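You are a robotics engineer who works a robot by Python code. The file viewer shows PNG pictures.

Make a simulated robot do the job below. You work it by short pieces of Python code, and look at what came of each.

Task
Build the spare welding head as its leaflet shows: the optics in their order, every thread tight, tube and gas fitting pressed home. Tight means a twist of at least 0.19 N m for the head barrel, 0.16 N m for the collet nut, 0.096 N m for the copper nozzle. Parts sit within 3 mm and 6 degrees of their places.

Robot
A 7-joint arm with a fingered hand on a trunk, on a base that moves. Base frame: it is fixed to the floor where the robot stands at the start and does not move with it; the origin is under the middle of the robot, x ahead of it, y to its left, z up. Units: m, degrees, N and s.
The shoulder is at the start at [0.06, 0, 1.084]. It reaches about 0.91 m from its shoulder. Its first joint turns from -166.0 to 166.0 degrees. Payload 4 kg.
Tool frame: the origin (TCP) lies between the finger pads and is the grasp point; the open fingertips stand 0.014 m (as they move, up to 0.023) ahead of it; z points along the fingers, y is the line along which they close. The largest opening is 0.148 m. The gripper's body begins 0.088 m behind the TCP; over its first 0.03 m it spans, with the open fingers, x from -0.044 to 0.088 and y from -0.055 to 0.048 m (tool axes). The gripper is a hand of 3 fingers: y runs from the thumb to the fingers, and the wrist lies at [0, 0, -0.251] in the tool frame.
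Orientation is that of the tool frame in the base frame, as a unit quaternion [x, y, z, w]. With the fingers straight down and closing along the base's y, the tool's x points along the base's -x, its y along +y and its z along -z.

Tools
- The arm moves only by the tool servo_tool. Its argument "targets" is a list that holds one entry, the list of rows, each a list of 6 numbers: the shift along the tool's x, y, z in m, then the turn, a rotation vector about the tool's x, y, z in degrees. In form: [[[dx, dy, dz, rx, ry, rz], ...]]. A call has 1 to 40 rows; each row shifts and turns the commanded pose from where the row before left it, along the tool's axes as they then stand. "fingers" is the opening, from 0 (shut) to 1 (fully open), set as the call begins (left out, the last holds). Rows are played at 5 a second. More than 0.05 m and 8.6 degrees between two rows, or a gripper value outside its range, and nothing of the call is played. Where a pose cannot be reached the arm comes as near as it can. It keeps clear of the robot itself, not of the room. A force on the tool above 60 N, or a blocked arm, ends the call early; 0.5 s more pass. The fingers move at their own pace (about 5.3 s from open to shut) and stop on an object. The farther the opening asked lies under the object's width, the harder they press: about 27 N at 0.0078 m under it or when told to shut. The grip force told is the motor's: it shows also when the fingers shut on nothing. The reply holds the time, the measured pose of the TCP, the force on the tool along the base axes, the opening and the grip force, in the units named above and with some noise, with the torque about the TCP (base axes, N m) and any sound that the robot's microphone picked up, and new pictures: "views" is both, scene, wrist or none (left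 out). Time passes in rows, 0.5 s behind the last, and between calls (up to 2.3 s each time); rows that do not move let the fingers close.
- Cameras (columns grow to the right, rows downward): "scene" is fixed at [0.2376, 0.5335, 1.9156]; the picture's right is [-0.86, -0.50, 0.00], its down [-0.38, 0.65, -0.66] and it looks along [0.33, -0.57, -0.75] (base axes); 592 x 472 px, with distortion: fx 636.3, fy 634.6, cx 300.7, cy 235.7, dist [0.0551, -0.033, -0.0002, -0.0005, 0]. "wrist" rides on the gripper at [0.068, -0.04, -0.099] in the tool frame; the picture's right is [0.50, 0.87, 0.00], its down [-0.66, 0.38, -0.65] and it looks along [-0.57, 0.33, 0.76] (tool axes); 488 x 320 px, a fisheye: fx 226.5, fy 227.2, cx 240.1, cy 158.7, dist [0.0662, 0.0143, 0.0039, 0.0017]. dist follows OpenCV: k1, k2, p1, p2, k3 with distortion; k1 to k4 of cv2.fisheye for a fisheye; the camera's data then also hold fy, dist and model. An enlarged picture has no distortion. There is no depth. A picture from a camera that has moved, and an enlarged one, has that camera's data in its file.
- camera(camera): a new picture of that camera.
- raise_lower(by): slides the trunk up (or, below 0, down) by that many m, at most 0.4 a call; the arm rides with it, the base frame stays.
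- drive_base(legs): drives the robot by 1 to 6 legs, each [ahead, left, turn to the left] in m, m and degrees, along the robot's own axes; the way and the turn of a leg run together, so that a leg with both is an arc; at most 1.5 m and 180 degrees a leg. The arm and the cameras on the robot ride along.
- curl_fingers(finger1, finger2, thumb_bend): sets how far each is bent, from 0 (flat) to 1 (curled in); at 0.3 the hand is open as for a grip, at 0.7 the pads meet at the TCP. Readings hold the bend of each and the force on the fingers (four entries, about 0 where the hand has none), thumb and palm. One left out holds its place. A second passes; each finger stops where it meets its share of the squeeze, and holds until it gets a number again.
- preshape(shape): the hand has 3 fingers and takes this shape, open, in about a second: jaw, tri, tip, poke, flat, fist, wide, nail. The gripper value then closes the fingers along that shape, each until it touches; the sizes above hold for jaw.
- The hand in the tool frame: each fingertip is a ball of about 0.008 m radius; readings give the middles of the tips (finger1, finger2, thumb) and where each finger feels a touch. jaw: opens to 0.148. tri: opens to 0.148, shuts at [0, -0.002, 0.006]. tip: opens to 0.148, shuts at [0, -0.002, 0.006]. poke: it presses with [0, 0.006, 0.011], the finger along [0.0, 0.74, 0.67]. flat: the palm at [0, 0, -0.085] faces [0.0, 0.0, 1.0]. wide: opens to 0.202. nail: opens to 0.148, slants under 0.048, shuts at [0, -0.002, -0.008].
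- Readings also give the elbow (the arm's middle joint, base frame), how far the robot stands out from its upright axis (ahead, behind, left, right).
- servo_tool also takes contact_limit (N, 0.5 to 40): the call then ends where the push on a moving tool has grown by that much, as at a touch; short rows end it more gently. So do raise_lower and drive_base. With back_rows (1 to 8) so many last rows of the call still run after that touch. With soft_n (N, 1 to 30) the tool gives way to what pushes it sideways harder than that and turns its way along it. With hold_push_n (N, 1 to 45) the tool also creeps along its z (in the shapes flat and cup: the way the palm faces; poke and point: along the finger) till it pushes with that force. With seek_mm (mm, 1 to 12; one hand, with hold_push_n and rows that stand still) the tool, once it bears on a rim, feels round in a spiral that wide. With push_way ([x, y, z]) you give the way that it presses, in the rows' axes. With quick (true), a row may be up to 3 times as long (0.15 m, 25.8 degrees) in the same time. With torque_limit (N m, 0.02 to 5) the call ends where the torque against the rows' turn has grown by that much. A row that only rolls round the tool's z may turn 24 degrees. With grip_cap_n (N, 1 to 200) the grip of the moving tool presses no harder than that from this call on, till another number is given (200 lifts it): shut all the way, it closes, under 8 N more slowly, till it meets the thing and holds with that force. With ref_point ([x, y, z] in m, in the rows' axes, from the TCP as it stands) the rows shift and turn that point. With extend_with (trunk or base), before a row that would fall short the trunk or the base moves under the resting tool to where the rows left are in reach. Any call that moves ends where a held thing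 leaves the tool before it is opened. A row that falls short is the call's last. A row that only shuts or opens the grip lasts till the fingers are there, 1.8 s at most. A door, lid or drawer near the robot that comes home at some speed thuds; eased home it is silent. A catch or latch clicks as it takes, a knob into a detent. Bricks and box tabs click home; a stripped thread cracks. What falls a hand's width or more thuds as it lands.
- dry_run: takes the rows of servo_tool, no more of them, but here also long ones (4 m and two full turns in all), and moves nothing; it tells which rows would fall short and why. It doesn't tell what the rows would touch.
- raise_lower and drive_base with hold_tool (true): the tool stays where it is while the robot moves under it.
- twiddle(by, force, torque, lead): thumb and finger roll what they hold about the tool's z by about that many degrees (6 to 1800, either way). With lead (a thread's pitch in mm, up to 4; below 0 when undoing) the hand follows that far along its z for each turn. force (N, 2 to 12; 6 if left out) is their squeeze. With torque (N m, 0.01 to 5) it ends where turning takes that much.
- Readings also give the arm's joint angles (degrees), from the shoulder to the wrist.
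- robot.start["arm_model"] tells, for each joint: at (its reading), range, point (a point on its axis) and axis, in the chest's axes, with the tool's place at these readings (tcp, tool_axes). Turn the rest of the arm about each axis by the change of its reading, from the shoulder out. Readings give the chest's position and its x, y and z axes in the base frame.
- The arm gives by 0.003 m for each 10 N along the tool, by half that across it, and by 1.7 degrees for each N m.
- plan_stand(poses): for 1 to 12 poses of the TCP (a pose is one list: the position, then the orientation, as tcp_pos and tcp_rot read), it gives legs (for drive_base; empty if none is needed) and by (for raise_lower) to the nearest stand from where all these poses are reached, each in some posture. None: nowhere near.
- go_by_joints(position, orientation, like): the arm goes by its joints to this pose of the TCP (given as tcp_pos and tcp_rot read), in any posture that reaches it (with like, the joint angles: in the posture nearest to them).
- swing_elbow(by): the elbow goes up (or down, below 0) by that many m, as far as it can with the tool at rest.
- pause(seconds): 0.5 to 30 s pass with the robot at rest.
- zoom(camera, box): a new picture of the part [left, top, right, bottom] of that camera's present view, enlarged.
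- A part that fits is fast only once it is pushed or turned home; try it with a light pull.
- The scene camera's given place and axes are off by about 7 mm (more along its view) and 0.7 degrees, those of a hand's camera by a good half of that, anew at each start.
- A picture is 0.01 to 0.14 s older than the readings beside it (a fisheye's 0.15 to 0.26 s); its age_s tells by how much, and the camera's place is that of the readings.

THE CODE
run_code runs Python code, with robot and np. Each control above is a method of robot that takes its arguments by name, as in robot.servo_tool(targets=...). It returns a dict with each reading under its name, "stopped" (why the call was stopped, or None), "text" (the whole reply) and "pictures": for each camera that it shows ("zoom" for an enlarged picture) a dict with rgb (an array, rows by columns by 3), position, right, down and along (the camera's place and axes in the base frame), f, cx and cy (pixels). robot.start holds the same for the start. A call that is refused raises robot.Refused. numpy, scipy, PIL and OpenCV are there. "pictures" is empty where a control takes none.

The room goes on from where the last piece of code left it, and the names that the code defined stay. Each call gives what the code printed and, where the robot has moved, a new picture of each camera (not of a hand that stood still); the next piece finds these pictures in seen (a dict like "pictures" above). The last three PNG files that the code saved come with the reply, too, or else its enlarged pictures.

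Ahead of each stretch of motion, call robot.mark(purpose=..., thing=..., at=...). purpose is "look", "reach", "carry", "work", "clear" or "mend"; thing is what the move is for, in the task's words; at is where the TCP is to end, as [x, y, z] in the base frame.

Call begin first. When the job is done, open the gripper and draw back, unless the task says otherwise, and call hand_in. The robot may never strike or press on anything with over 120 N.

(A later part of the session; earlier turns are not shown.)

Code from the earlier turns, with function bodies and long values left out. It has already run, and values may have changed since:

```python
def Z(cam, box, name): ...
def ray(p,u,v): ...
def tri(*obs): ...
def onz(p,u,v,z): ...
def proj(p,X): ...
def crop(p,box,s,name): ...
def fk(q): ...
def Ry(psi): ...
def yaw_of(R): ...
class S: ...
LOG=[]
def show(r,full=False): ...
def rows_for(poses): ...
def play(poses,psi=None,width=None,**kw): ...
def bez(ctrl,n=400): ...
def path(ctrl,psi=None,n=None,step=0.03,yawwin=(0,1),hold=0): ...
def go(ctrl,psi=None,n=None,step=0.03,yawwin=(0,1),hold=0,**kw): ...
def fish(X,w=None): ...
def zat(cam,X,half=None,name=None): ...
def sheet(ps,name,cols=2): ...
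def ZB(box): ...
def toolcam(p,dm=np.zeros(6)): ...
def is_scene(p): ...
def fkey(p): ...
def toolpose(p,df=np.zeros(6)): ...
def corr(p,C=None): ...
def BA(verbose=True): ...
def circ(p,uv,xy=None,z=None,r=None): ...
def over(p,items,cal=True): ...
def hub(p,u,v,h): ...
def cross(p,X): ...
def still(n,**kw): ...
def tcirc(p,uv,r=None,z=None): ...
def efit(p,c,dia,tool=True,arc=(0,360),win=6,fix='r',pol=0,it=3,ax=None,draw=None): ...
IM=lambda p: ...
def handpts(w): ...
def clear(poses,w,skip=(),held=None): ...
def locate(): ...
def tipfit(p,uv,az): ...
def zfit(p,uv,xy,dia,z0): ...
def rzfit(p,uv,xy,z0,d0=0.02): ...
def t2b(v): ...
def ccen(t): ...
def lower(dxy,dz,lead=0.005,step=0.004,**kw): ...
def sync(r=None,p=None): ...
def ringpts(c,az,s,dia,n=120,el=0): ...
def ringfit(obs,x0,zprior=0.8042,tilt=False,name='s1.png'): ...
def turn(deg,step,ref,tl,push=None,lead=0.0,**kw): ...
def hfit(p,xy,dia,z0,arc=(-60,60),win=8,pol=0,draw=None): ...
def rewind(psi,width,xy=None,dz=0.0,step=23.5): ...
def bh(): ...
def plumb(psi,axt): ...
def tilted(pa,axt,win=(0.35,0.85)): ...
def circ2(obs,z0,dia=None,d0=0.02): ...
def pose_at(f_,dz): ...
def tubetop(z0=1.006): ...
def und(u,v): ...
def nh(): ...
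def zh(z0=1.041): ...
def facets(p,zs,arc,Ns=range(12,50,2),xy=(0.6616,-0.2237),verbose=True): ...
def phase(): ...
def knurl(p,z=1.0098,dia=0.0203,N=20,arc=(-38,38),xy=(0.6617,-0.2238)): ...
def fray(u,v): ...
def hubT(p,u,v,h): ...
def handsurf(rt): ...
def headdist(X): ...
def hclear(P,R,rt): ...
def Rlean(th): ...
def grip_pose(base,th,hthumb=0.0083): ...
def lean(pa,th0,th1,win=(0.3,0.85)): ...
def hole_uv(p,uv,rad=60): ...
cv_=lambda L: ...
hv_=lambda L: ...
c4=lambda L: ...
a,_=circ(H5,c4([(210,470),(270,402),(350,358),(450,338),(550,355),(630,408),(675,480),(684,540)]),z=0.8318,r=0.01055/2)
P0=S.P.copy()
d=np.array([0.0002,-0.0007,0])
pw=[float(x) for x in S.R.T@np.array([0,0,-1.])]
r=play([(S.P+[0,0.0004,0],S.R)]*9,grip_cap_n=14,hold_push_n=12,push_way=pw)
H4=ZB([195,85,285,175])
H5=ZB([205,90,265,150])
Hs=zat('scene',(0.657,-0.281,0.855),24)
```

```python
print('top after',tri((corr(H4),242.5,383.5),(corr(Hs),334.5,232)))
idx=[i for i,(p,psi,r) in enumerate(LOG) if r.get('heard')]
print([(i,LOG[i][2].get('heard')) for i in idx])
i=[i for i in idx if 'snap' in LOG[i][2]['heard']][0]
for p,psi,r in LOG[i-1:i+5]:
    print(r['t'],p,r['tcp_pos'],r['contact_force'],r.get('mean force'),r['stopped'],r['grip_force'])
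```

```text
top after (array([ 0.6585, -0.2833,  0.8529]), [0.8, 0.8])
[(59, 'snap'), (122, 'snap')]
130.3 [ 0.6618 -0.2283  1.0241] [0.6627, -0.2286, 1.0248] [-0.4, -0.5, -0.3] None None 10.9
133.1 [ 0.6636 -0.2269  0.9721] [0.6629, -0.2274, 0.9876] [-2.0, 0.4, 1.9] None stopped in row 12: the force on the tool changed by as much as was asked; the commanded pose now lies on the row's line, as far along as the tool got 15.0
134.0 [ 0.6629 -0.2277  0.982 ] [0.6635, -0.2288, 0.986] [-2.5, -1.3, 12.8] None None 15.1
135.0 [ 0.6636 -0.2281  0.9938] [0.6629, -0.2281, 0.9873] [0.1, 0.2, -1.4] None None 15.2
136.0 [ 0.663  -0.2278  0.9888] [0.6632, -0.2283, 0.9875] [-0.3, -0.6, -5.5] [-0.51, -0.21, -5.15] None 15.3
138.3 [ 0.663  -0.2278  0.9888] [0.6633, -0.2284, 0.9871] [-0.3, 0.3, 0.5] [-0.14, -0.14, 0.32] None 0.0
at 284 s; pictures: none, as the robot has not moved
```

```python
S.P=np.array([0.6565,-0.2841,0.8412])
robot.mark(purpose='work',thing='gas fitting',at=[0.657,-0.2841,0.8465])
P0=S.P.copy()
r=play([(P0+[0,0,z],S.R) for z in [0.0025,0.0045,0.006,0.006,0.006,0.006]])
print(r['text'])
H4=ZB([195,85,285,175]); H5=ZB([205,90,265,150]); Hs=zat('scene',(0.657,-0.281,0.855),24)
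sheet([H4,H5,Hs],'a.png',cols=3)
```

```text
t 284.9 stop None 
 pos [ 0.6572 -0.2838  0.8445] cmd [ 0.6565 -0.2841  0.8472] fk [ 0.5091 -0.2809 -0.237 ] chest [0.1484 0.0005 1.083 ] trunk 0.072 
 yaw -5.5 (cmd -5.7) z [ 0.0171  0.1886 -0.9819] F [-1.0, 1.8, 1.8] T [-0.05, 0.05, 0.0] w 0.0131 g 14.2 
 ff [12.6, 13.2, 0.1, 0.0, 13.1, 0.1] tips [[0.0106, 0.0061, 0.0056], [-0.0127, 0.0066, 0.0057], [0.0, -0.0124, 0.005]] q [41.3, 50.2, 7.8, 80.0, 4.0, 55.7, -123.1]
 extra {'mean force': [0.07, 0.54, 0.97], 'touch': [[0.0074, 0.0031, 0.0042], [-0.008, 0.0043, 0.0049], [-0.0004, -0.0082, 0.0064]], "joints allow a turn about the tool's z of": [330.0, -80.0]}
t: 284.9
tcp_pos: [0.6572, -0.2838, 0.8445]
tcp_rot: [0.048, 0.994, 0.095, 0.004]
contact_force: [-1.0, 1.8, 1.8]
mean force: [0.07, 0.54, 0.97]
wrist_torque: [-0.05, 0.05, 0.0]
gripper_width: 0.0131
grip_force: 14.2
shape: tip
bend: [0.68, 0.67, 0.66]
finger forces: [12.6, 13.2, 0.1, 0.0, 13.1, 0.1]
fingertips: [[0.0106, 0.0061, 0.0056], [-0.0127, 0.0066, 0.0057], [0.0, -0.0124, 0.005]]
touch: [[0.0074, 0.0031, 0.0042], [-0.008, 0.0043, 0.0049], [-0.0004, -0.0082, 0.0064]]
joint angles: [41.3, 50.2, 7.8, 80.0, 4.0, 55.7, -123.1]
elbow: [0.4228, -0.1829, 1.2696]
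joints allow a turn about the tool's z of: [330.0, -80.0]
trunk travel left (down, up): [-0.518, 0.072]
robot x, y, heading: [0.1482, 0.0005, -0.3]
stands out: [0.564, 0.286, 0.322, 0.387]
chest position: [0.1484, 0.0005, 1.083]
chest axes: [[1.0, -0.0041, 0.0], [0.0041, 1.0, -0.0001], [0.0, 0.0001, 1.0]]
at 285 s; pictures: scene, wrist, a.png
```

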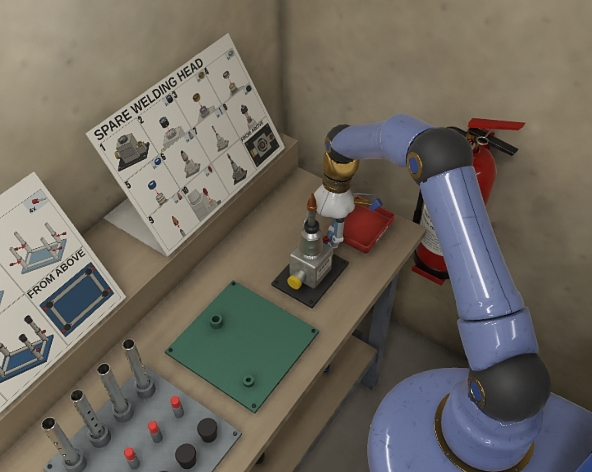

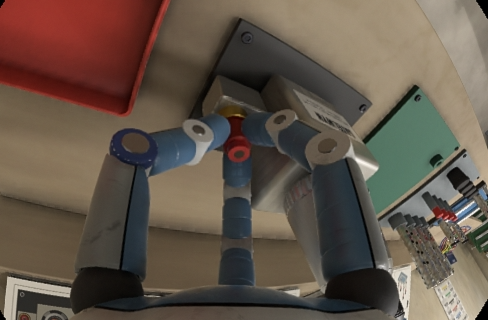

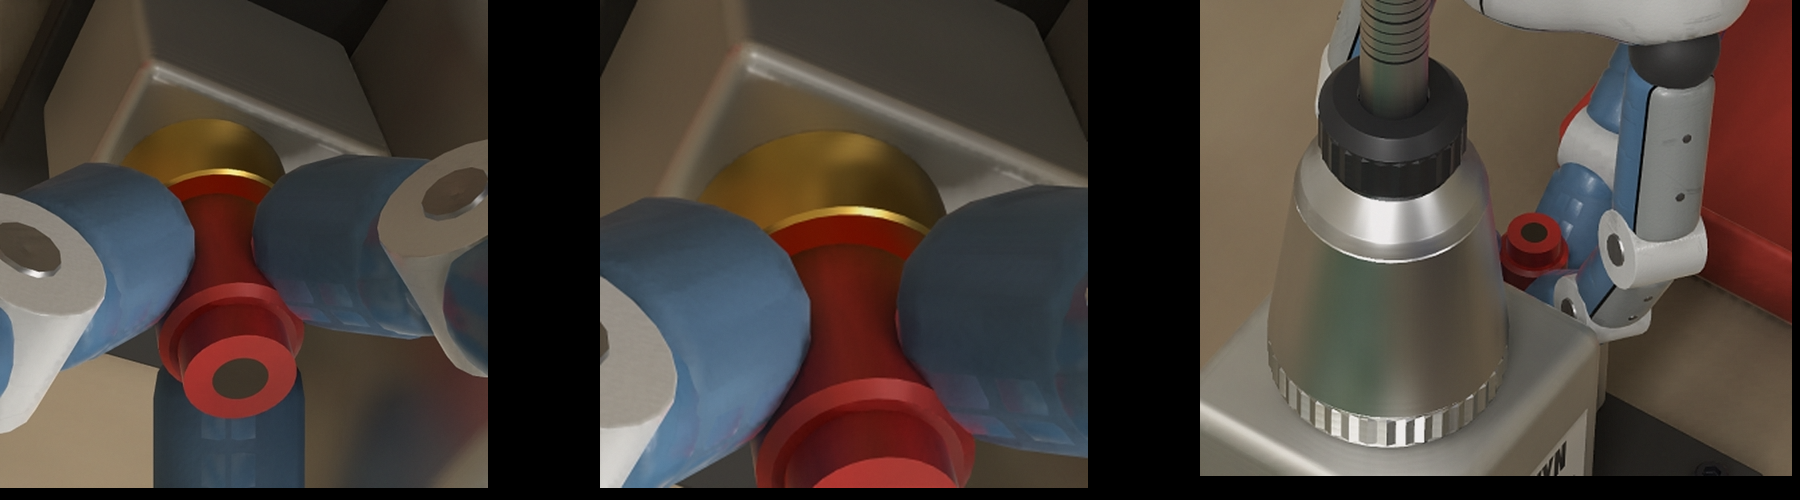

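```python
P0=S.P.copy()
r=play([(P0+[0,0,z],S.R) for z in [0.0015,0.0023,0.0023,0.0023,0.0023]])
Hs2=zat('scene',(0.657,-0.281,0.855),24); H5b=ZB([205,90,265,150])
sheet([H5b,Hs,Hs2],'a.png',cols=3)
```

```text
t 286.0 stop None 
 pos [ 0.6559 -0.2839  0.8466] cmd [ 0.6565 -0.2841  0.8495] fk [ 0.5091 -0.2809 -0.2361] chest [0.1488 0.0003 1.083 ] trunk 0.072 
 yaw -5.5 (cmd -5.7) z [ 0.0151  0.1887 -0.9819] F [-0.6, 0.8, -6.6] T [0.01, 0.02, -0.01] w 0.0123 g 14.2 
 ff [11.6, 11.0, 0.1, 0.1, 11.8, 0.0] tips [[0.0106, 0.0061, 0.0056], [-0.0127, 0.0066, 0.0057], [0.0, -0.0124, 0.005]] q [41.3, 50.1, 7.8, 80.0, 4.0, 55.8, -123.0]
 extra {'mean force': [-1.04, 1.26, -7.12], 'touch': [[0.0074, 0.0034, 0.0056], [-0.0086, 0.0044, 0.0046], [-0.001, -0.0081, 0.0065]], "joints allow a turn about the tool's z of": [330.0, -80.0]}
at 286 s; pictures: scene, wrist, a.png
```

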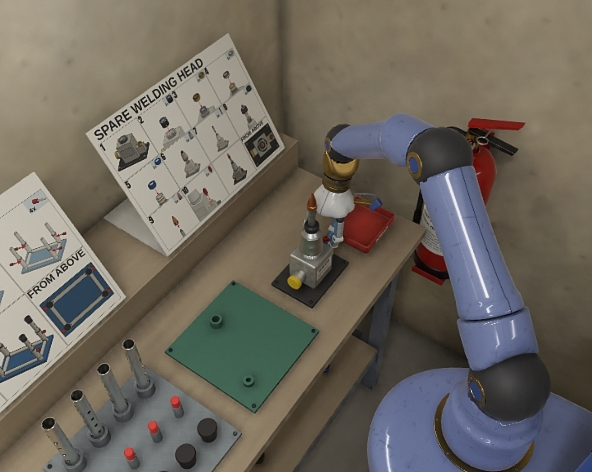

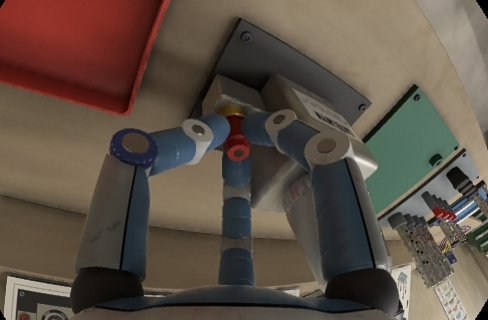

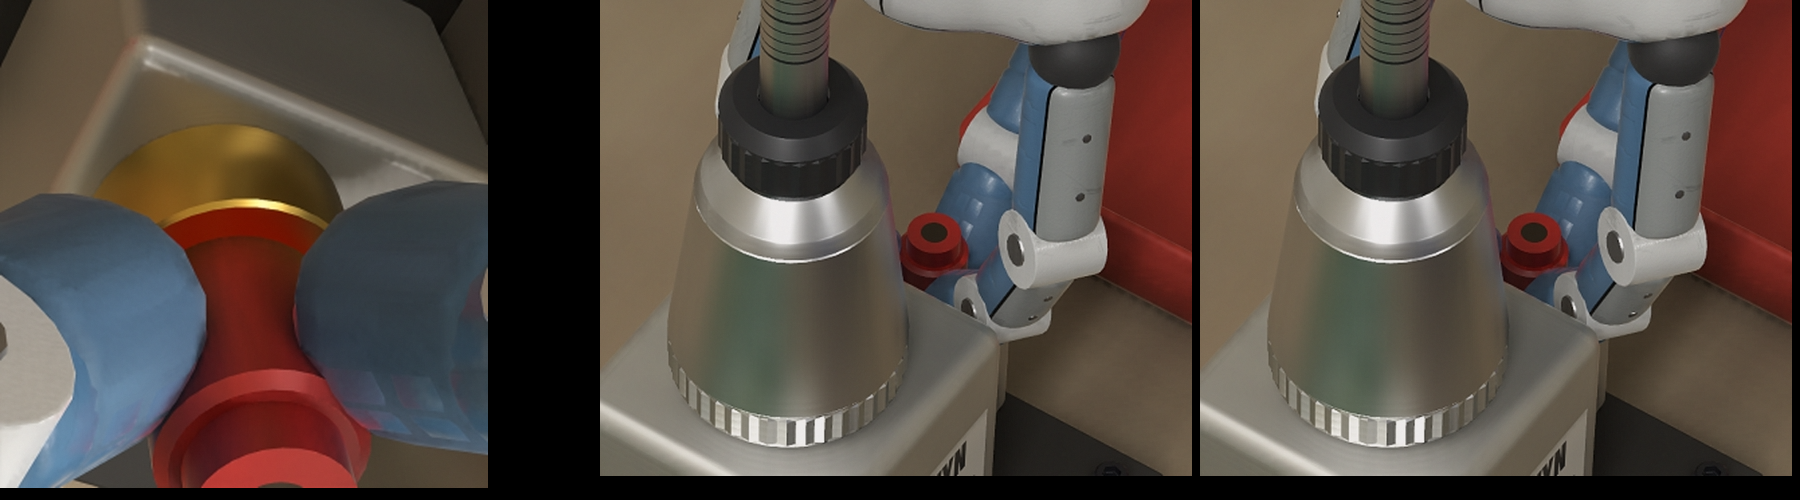

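```python
Pa=np.array([0.6572,-0.2830,0.8455])
FC=np.array([0.6577,-0.2817])
print('now',hclear(Pa,S.R,[0.0125,0.014,0.0125]))
def fclear(P,R,r_):
    H,tag=handsurf([r_]*3); X=H[:,:3]@R.T+P; rr=np.linalg.norm(X[:,:2]-FC,axis=1)
    d=np.min([np.where(X[:,2]<z_,rr-a,np.hypot(np.maximum(rr-a,0),X[:,2]-z_)) for a,z_ in [(0.011,0.832),(0.008,0.8475),(0.006,0.854)]],0)
    return round(float((d-H[:,3]).min()*1e3),1)
steps=[(0,-0.0018,0),(0,-0.0026,0.004),(0,-0.004,0.011),(0,-0.0065,0.022),(-0.001,-0.012,0.040),(-0.005,-0.021,0.063),(-0.015,-0.033,0.09),(-0.033,-0.043,0.118),(-0.058,-0.049,0.143),(-0.086,-0.051,0.163),(-0.11,-0.051,0.175),(-0.12,-0.051,0.18)]
for s_ in steps:
    print(s_,hclear(Pa+s_,S.R,[0.018]*3),fclear(Pa+s_,S.R,0.018))
P0=S.P+[0,0,-0.002]
print(robot.dry_run(targets=[rows_for([(P0+s_,S.R) for s_ in steps])])['text'])
for p,psi,r_ in LOG:
    if r_['grip_force']<0.5 and r_['gripper_width']<0.03: print(r_['t'],r_['gripper_width'],np.round(np.linalg.norm(np.array(r_['fingertips'])[:,:2],axis=1),4))
```

```text
now {'link': (2.3, 17.0), 'hub': (-1.2, 16.8), 'palm': (67.3, 15.9)}
(0, -0.0018, 0) {'link': (2.5, 17.3), 'hub': (-1.0, 18.3), 'palm': (67.7, 17.7)} 1.8
(0, -0.0026, 0.004) {'link': (3.4, 18.0), 'hub': (-0.2, 19.0), 'palm': (71.7, 18.5)} 1.6
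(0, -0.004, 0.011) {'link': (6.0, 19.3), 'hub': (3.1, 20.1), 'palm': (78.9, 20.5)} 2.4
(0, -0.0065, 0.022) {'link': (9.7, 21.6), 'hub': (12.8, 22.1), 'palm': (90.2, 27.4)} 5.8
(-0.001, -0.012, 0.04) {'link': (19.8, 27.1), 'hub': (31.3, 28.7), 'palm': (108.9, 33.4)} 20.8
(-0.005, -0.021, 0.063) {'link': (41.6, 37.9), 'hub': (56.1, 39.0), 'palm': (133.2, 42.7)} 43.0
(-0.015, -0.033, 0.09) {'link': (70.6, 51.4), 'hub': (86.0, 52.7), 'palm': (162.3, 56.2)} 70.9
(-0.033, -0.043, 0.118) {'link': (100.3, 70.3), 'hub': (116.4, 68.1), 'palm': (192.3, 75.2)} 101.3
(-0.058, -0.049, 0.143) {'link': (126.1, 79.8), 'hub': (142.7, 75.1), 'palm': (219.0, 99.0)} 131.3
(-0.086, -0.051, 0.163) {'link': (148.8, 92.5), 'hub': (164.4, 87.9), 'palm': (241.1, 122.3)} 159.0
(-0.11, -0.051, 0.175) {'link': (166.2, 107.3), 'hub': (180.7, 103.4), 'palm': (256.2, 141.2)} 179.6
(-0.12, -0.051, 0.18) {'link': (174.1, 114.5), 'hub': (188.2, 111.1), 'palm': (262.8, 149.6)} 188.7
every row is in reach
fingertips at the last pose, as now bent (base frame): [[0.526, -0.327, 1.022], [0.549, -0.328, 1.023], [0.536, -0.346, 1.019]]
23.4 0.0269 [0.0223 0.0214 0.022 ]
36.4 0.0082 [0.011  0.013  0.0117]
223.4 0.0281 [0.0226 0.0226 0.023 ]
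234.3 0.029 [0.0233 0.0228 0.0228]
265.5 0.0292 [0.0226 0.0235 0.0229]
269.3 0.0296 [0.0226 0.0235 0.0229]
270.1 0.0296 [0.0226 0.0235 0.0229]
at 286 s; pictures: scene, wrist
```

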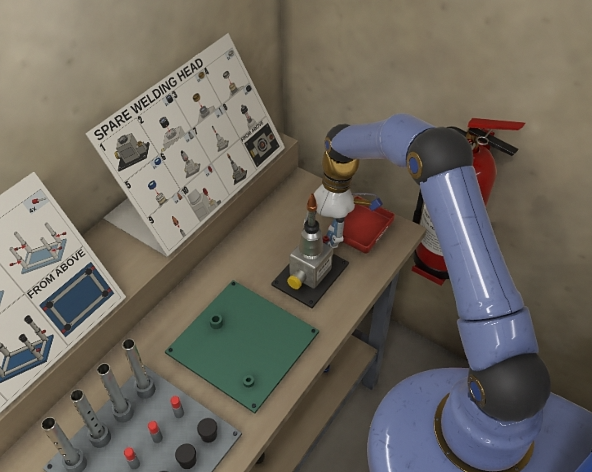

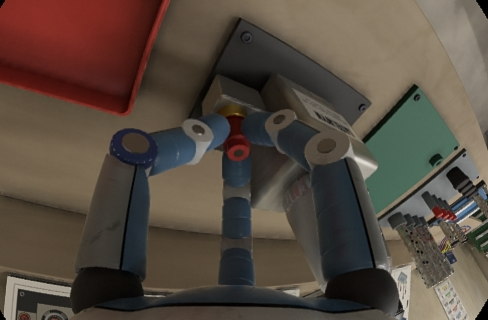

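```python
robot.mark(purpose='clear',thing='gas fitting',at=[float(x) for x in P0+steps[-1]])
r=play([(P0+[0,dy,0.0005],S.R) for dy in [0,-0.0003,-0.001,-0.0016]],width=0.020)
H4=ZB([180,70,300,190]); Hs2=zat('scene',(0.657,-0.281,0.855),24)
sheet([H4,Hs2],'a.png',cols=2)
```

```text
t 287.1 stop None 
 pos [ 0.6574 -0.2854  0.8467] cmd [ 0.6565 -0.2857  0.848 ] fk [ 0.5094 -0.2836 -0.2352] chest [0.1485 0.0004 1.0831] trunk 0.072 
 yaw -5.5 (cmd -5.7) z [ 0.0171  0.1886 -0.9819] F [-0.6, 0.4, 0.1] T [0.0, -0.01, 0.0] w 0.0203 g 0.0 
 ff [0.2, 0.1, 0.1, 0.0, 0.0, 0.0] tips [[0.0135, 0.0081, 0.0062], [-0.0151, 0.0091, 0.005], [-0.0002, -0.0159, 0.005]] q [41.5, 50.2, 7.8, 79.6, 4.0, 56.0, -123.2]
 extra {"joints allow a turn about the tool's z of": [330.0, -80.0]}
at 287 s; pictures: scene, wrist, a.png
```

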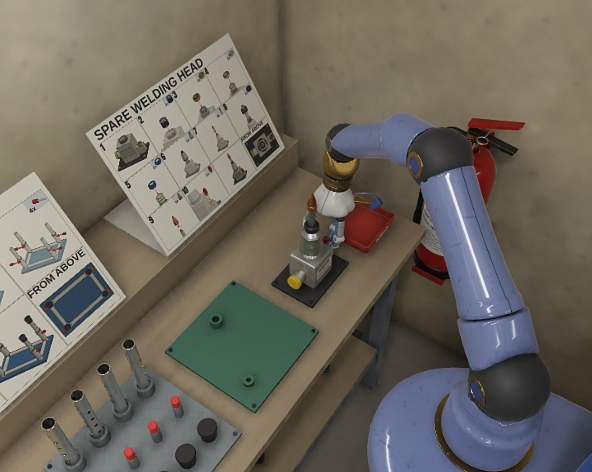

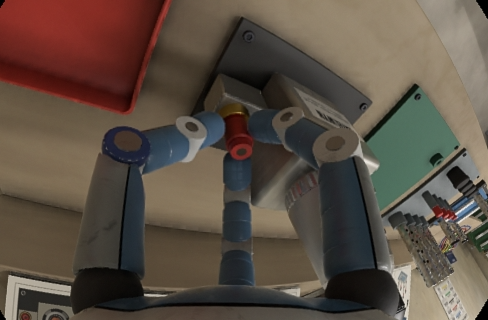

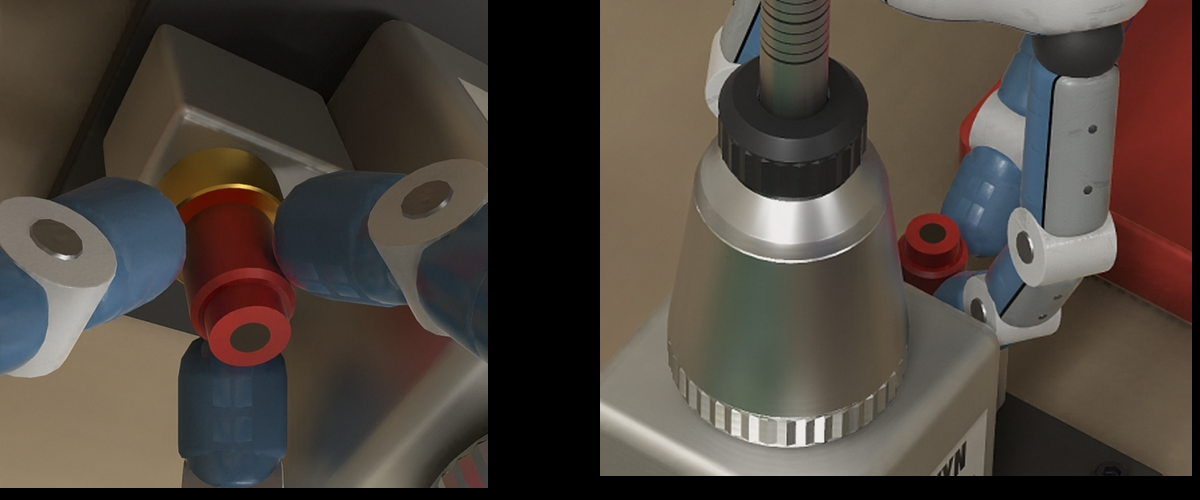

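```python
s1=[(0,-0.0016,0.004),(0,-0.0022,0.011),(0,-0.0048,0.022),(-0.001,-0.011,0.040),(-0.005,-0.021,0.063)]
r=play([(P0+s_,S.R) for s_ in s1])
if r['stopped'] is None and np.linalg.norm(r['contact_force'])<3:
    K1=zat('wrist',(0.6577,-0.2815,0.84),36)
    r=play([(P0+s_,S.R) for s_ in steps[6:]],width=0.065)
    Ks=zat('scene',(0.657,-0.281,0.855),24)
    Kw=zat('wrist',(0.66,-0.25,0.90),80)
    Kh=zat('scene',(0.66,-0.235,0.92),60)
    sheet([K1,Ks,Kw,Kh],'a.png',cols=2)
    zh()
```

```text
t 288.6 stop None 
 pos [ 0.653  -0.3046  0.909 ] cmd [ 0.6515 -0.3051  0.9105] fk [ 0.5045 -0.3026 -0.174 ] chest [0.1486 0.0004 1.083 ] trunk 0.072 
 yaw -5.5 (cmd -5.7) z [ 0.0191  0.1885 -0.9819] F [0.1, -0.2, -0.6] T [-0.03, 0.02, 0.0] w 0.0197 g 0.1 
 ff [0.0, 0.0, 0.0, 0.1, 0.0, 0.0] tips [[0.0159, 0.0091, 0.0061], [-0.0165, 0.0093, 0.0051], [-0.0003, -0.0182, 0.006]] q [43.4, 45.9, 8.1, 75.7, 3.8, 64.4, -123.8]
 extra {"joints allow a turn about the tool's z of": [330.0, -80.0]}
t 290.1 stop None 
 pos [ 0.536  -0.3342  1.0267] cmd [ 0.5365 -0.3351  1.0275] fk [ 0.3898 -0.3322 -0.0562] chest [0.1484 0.0004 1.083 ] trunk 0.072 
 yaw -5.5 (cmd -5.7) z [ 0.0191  0.1885 -0.9819] F [0.6, 0.4, -0.5] T [0.01, 0.01, 0.01] w 0.0643 g 0.1 
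 ff [0.0, 0.1, 0.1, 0.1, 0.1, 0.0] tips [[0.0349, 0.02, 0.006], [-0.0344, 0.0201, 0.0066], [0.0001, -0.0411, 0.0057]] q [54.9, 27.5, 7.7, 85.6, 4.7, 74.4, -134.1]
 extra {"joints allow a turn about the tool's z of": [350.0, -40.0]}
NOZZLE TOP 1.0389 lateral 0.0002 score 43
at 290 s; pictures: scene, wrist, a.png, s1.png
```

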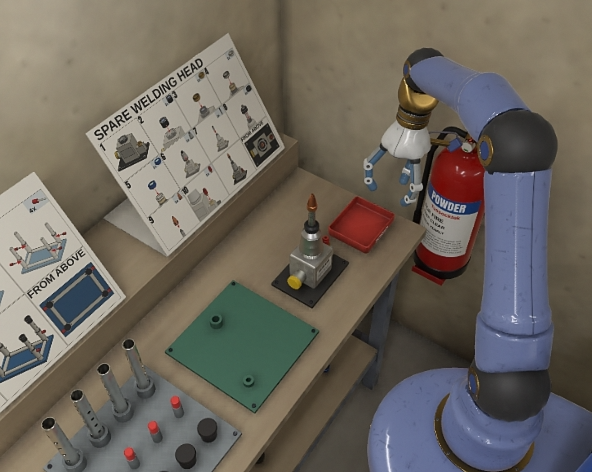

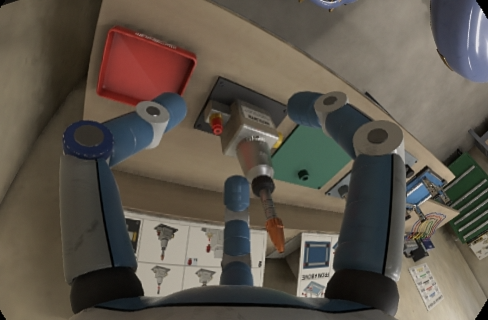

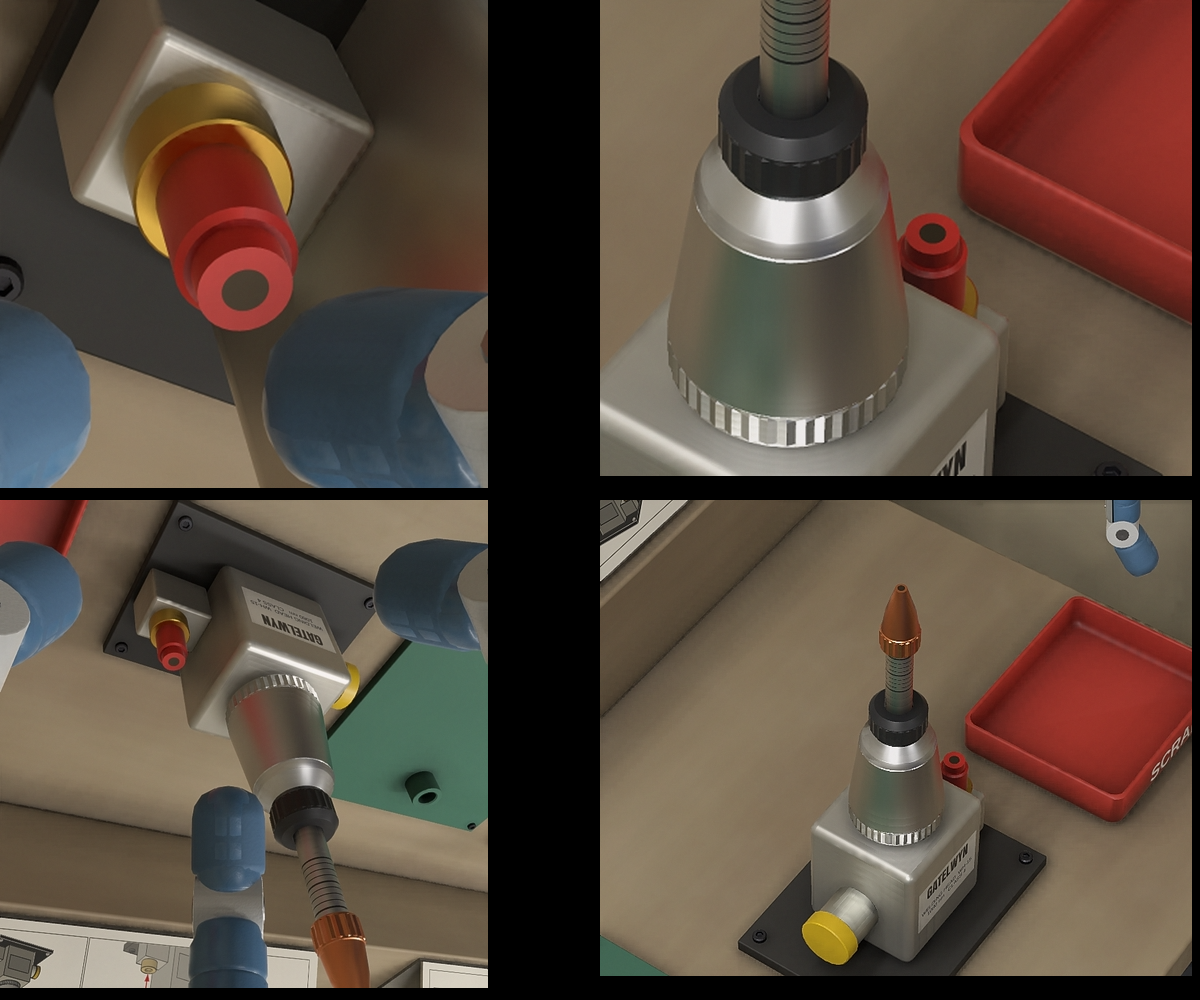

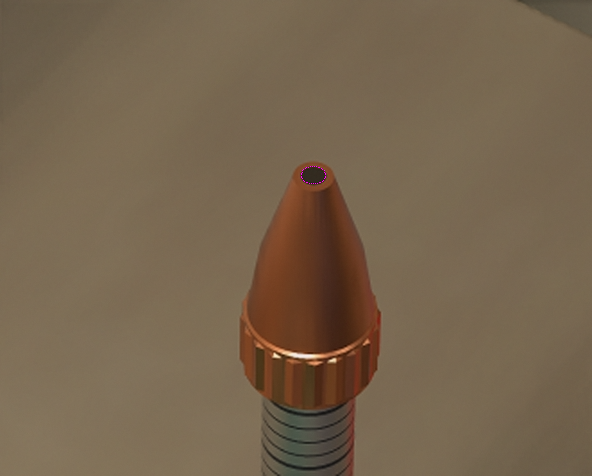

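```python
now=robot.camera(camera='scene')['pictures']['scene']
sheet([robot.start['pictures']['scene'],now],'a.png',cols=2)
L1=robot.zoom(camera='scene',box=[90,40,290,250])['pictures']['zoom']
L2=robot.zoom(camera='scene',box=[150,110,290,250])['pictures']['zoom']
sheet([L1,L2],'b.png',cols=2)
```

```text
at 290 s; pictures: a.png, b.png
```

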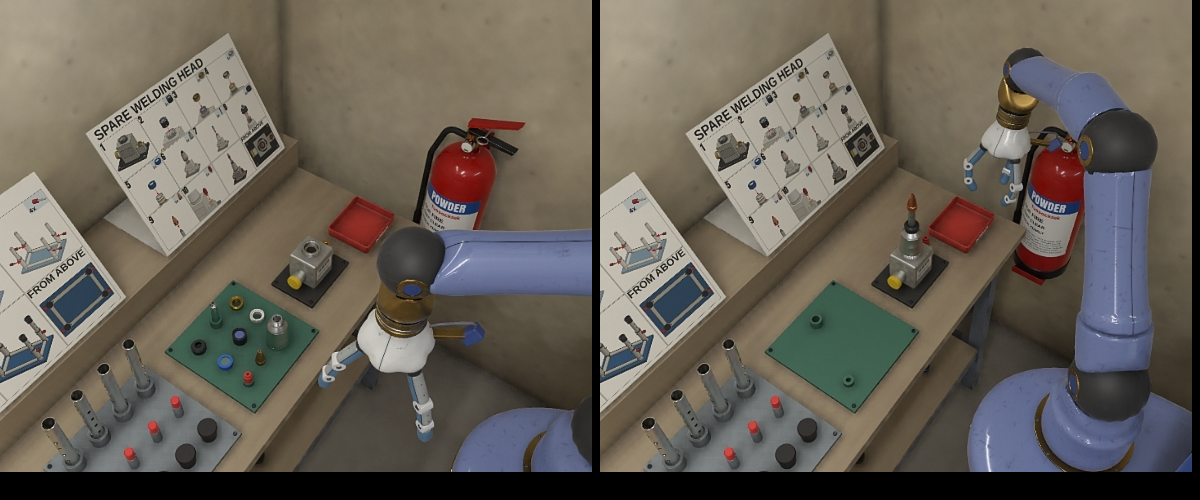

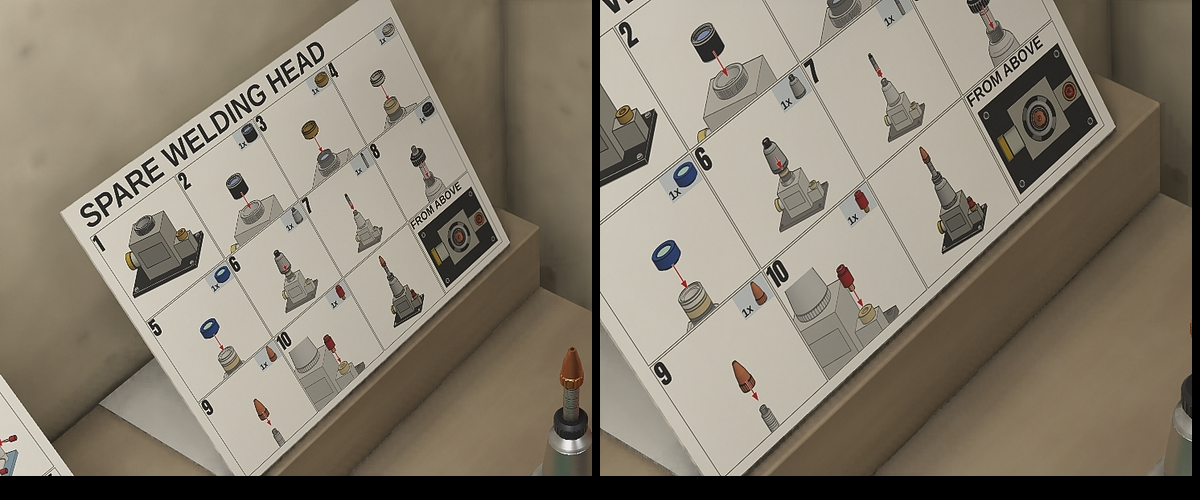

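Request:
hand_in()

```text
Handed in.
```

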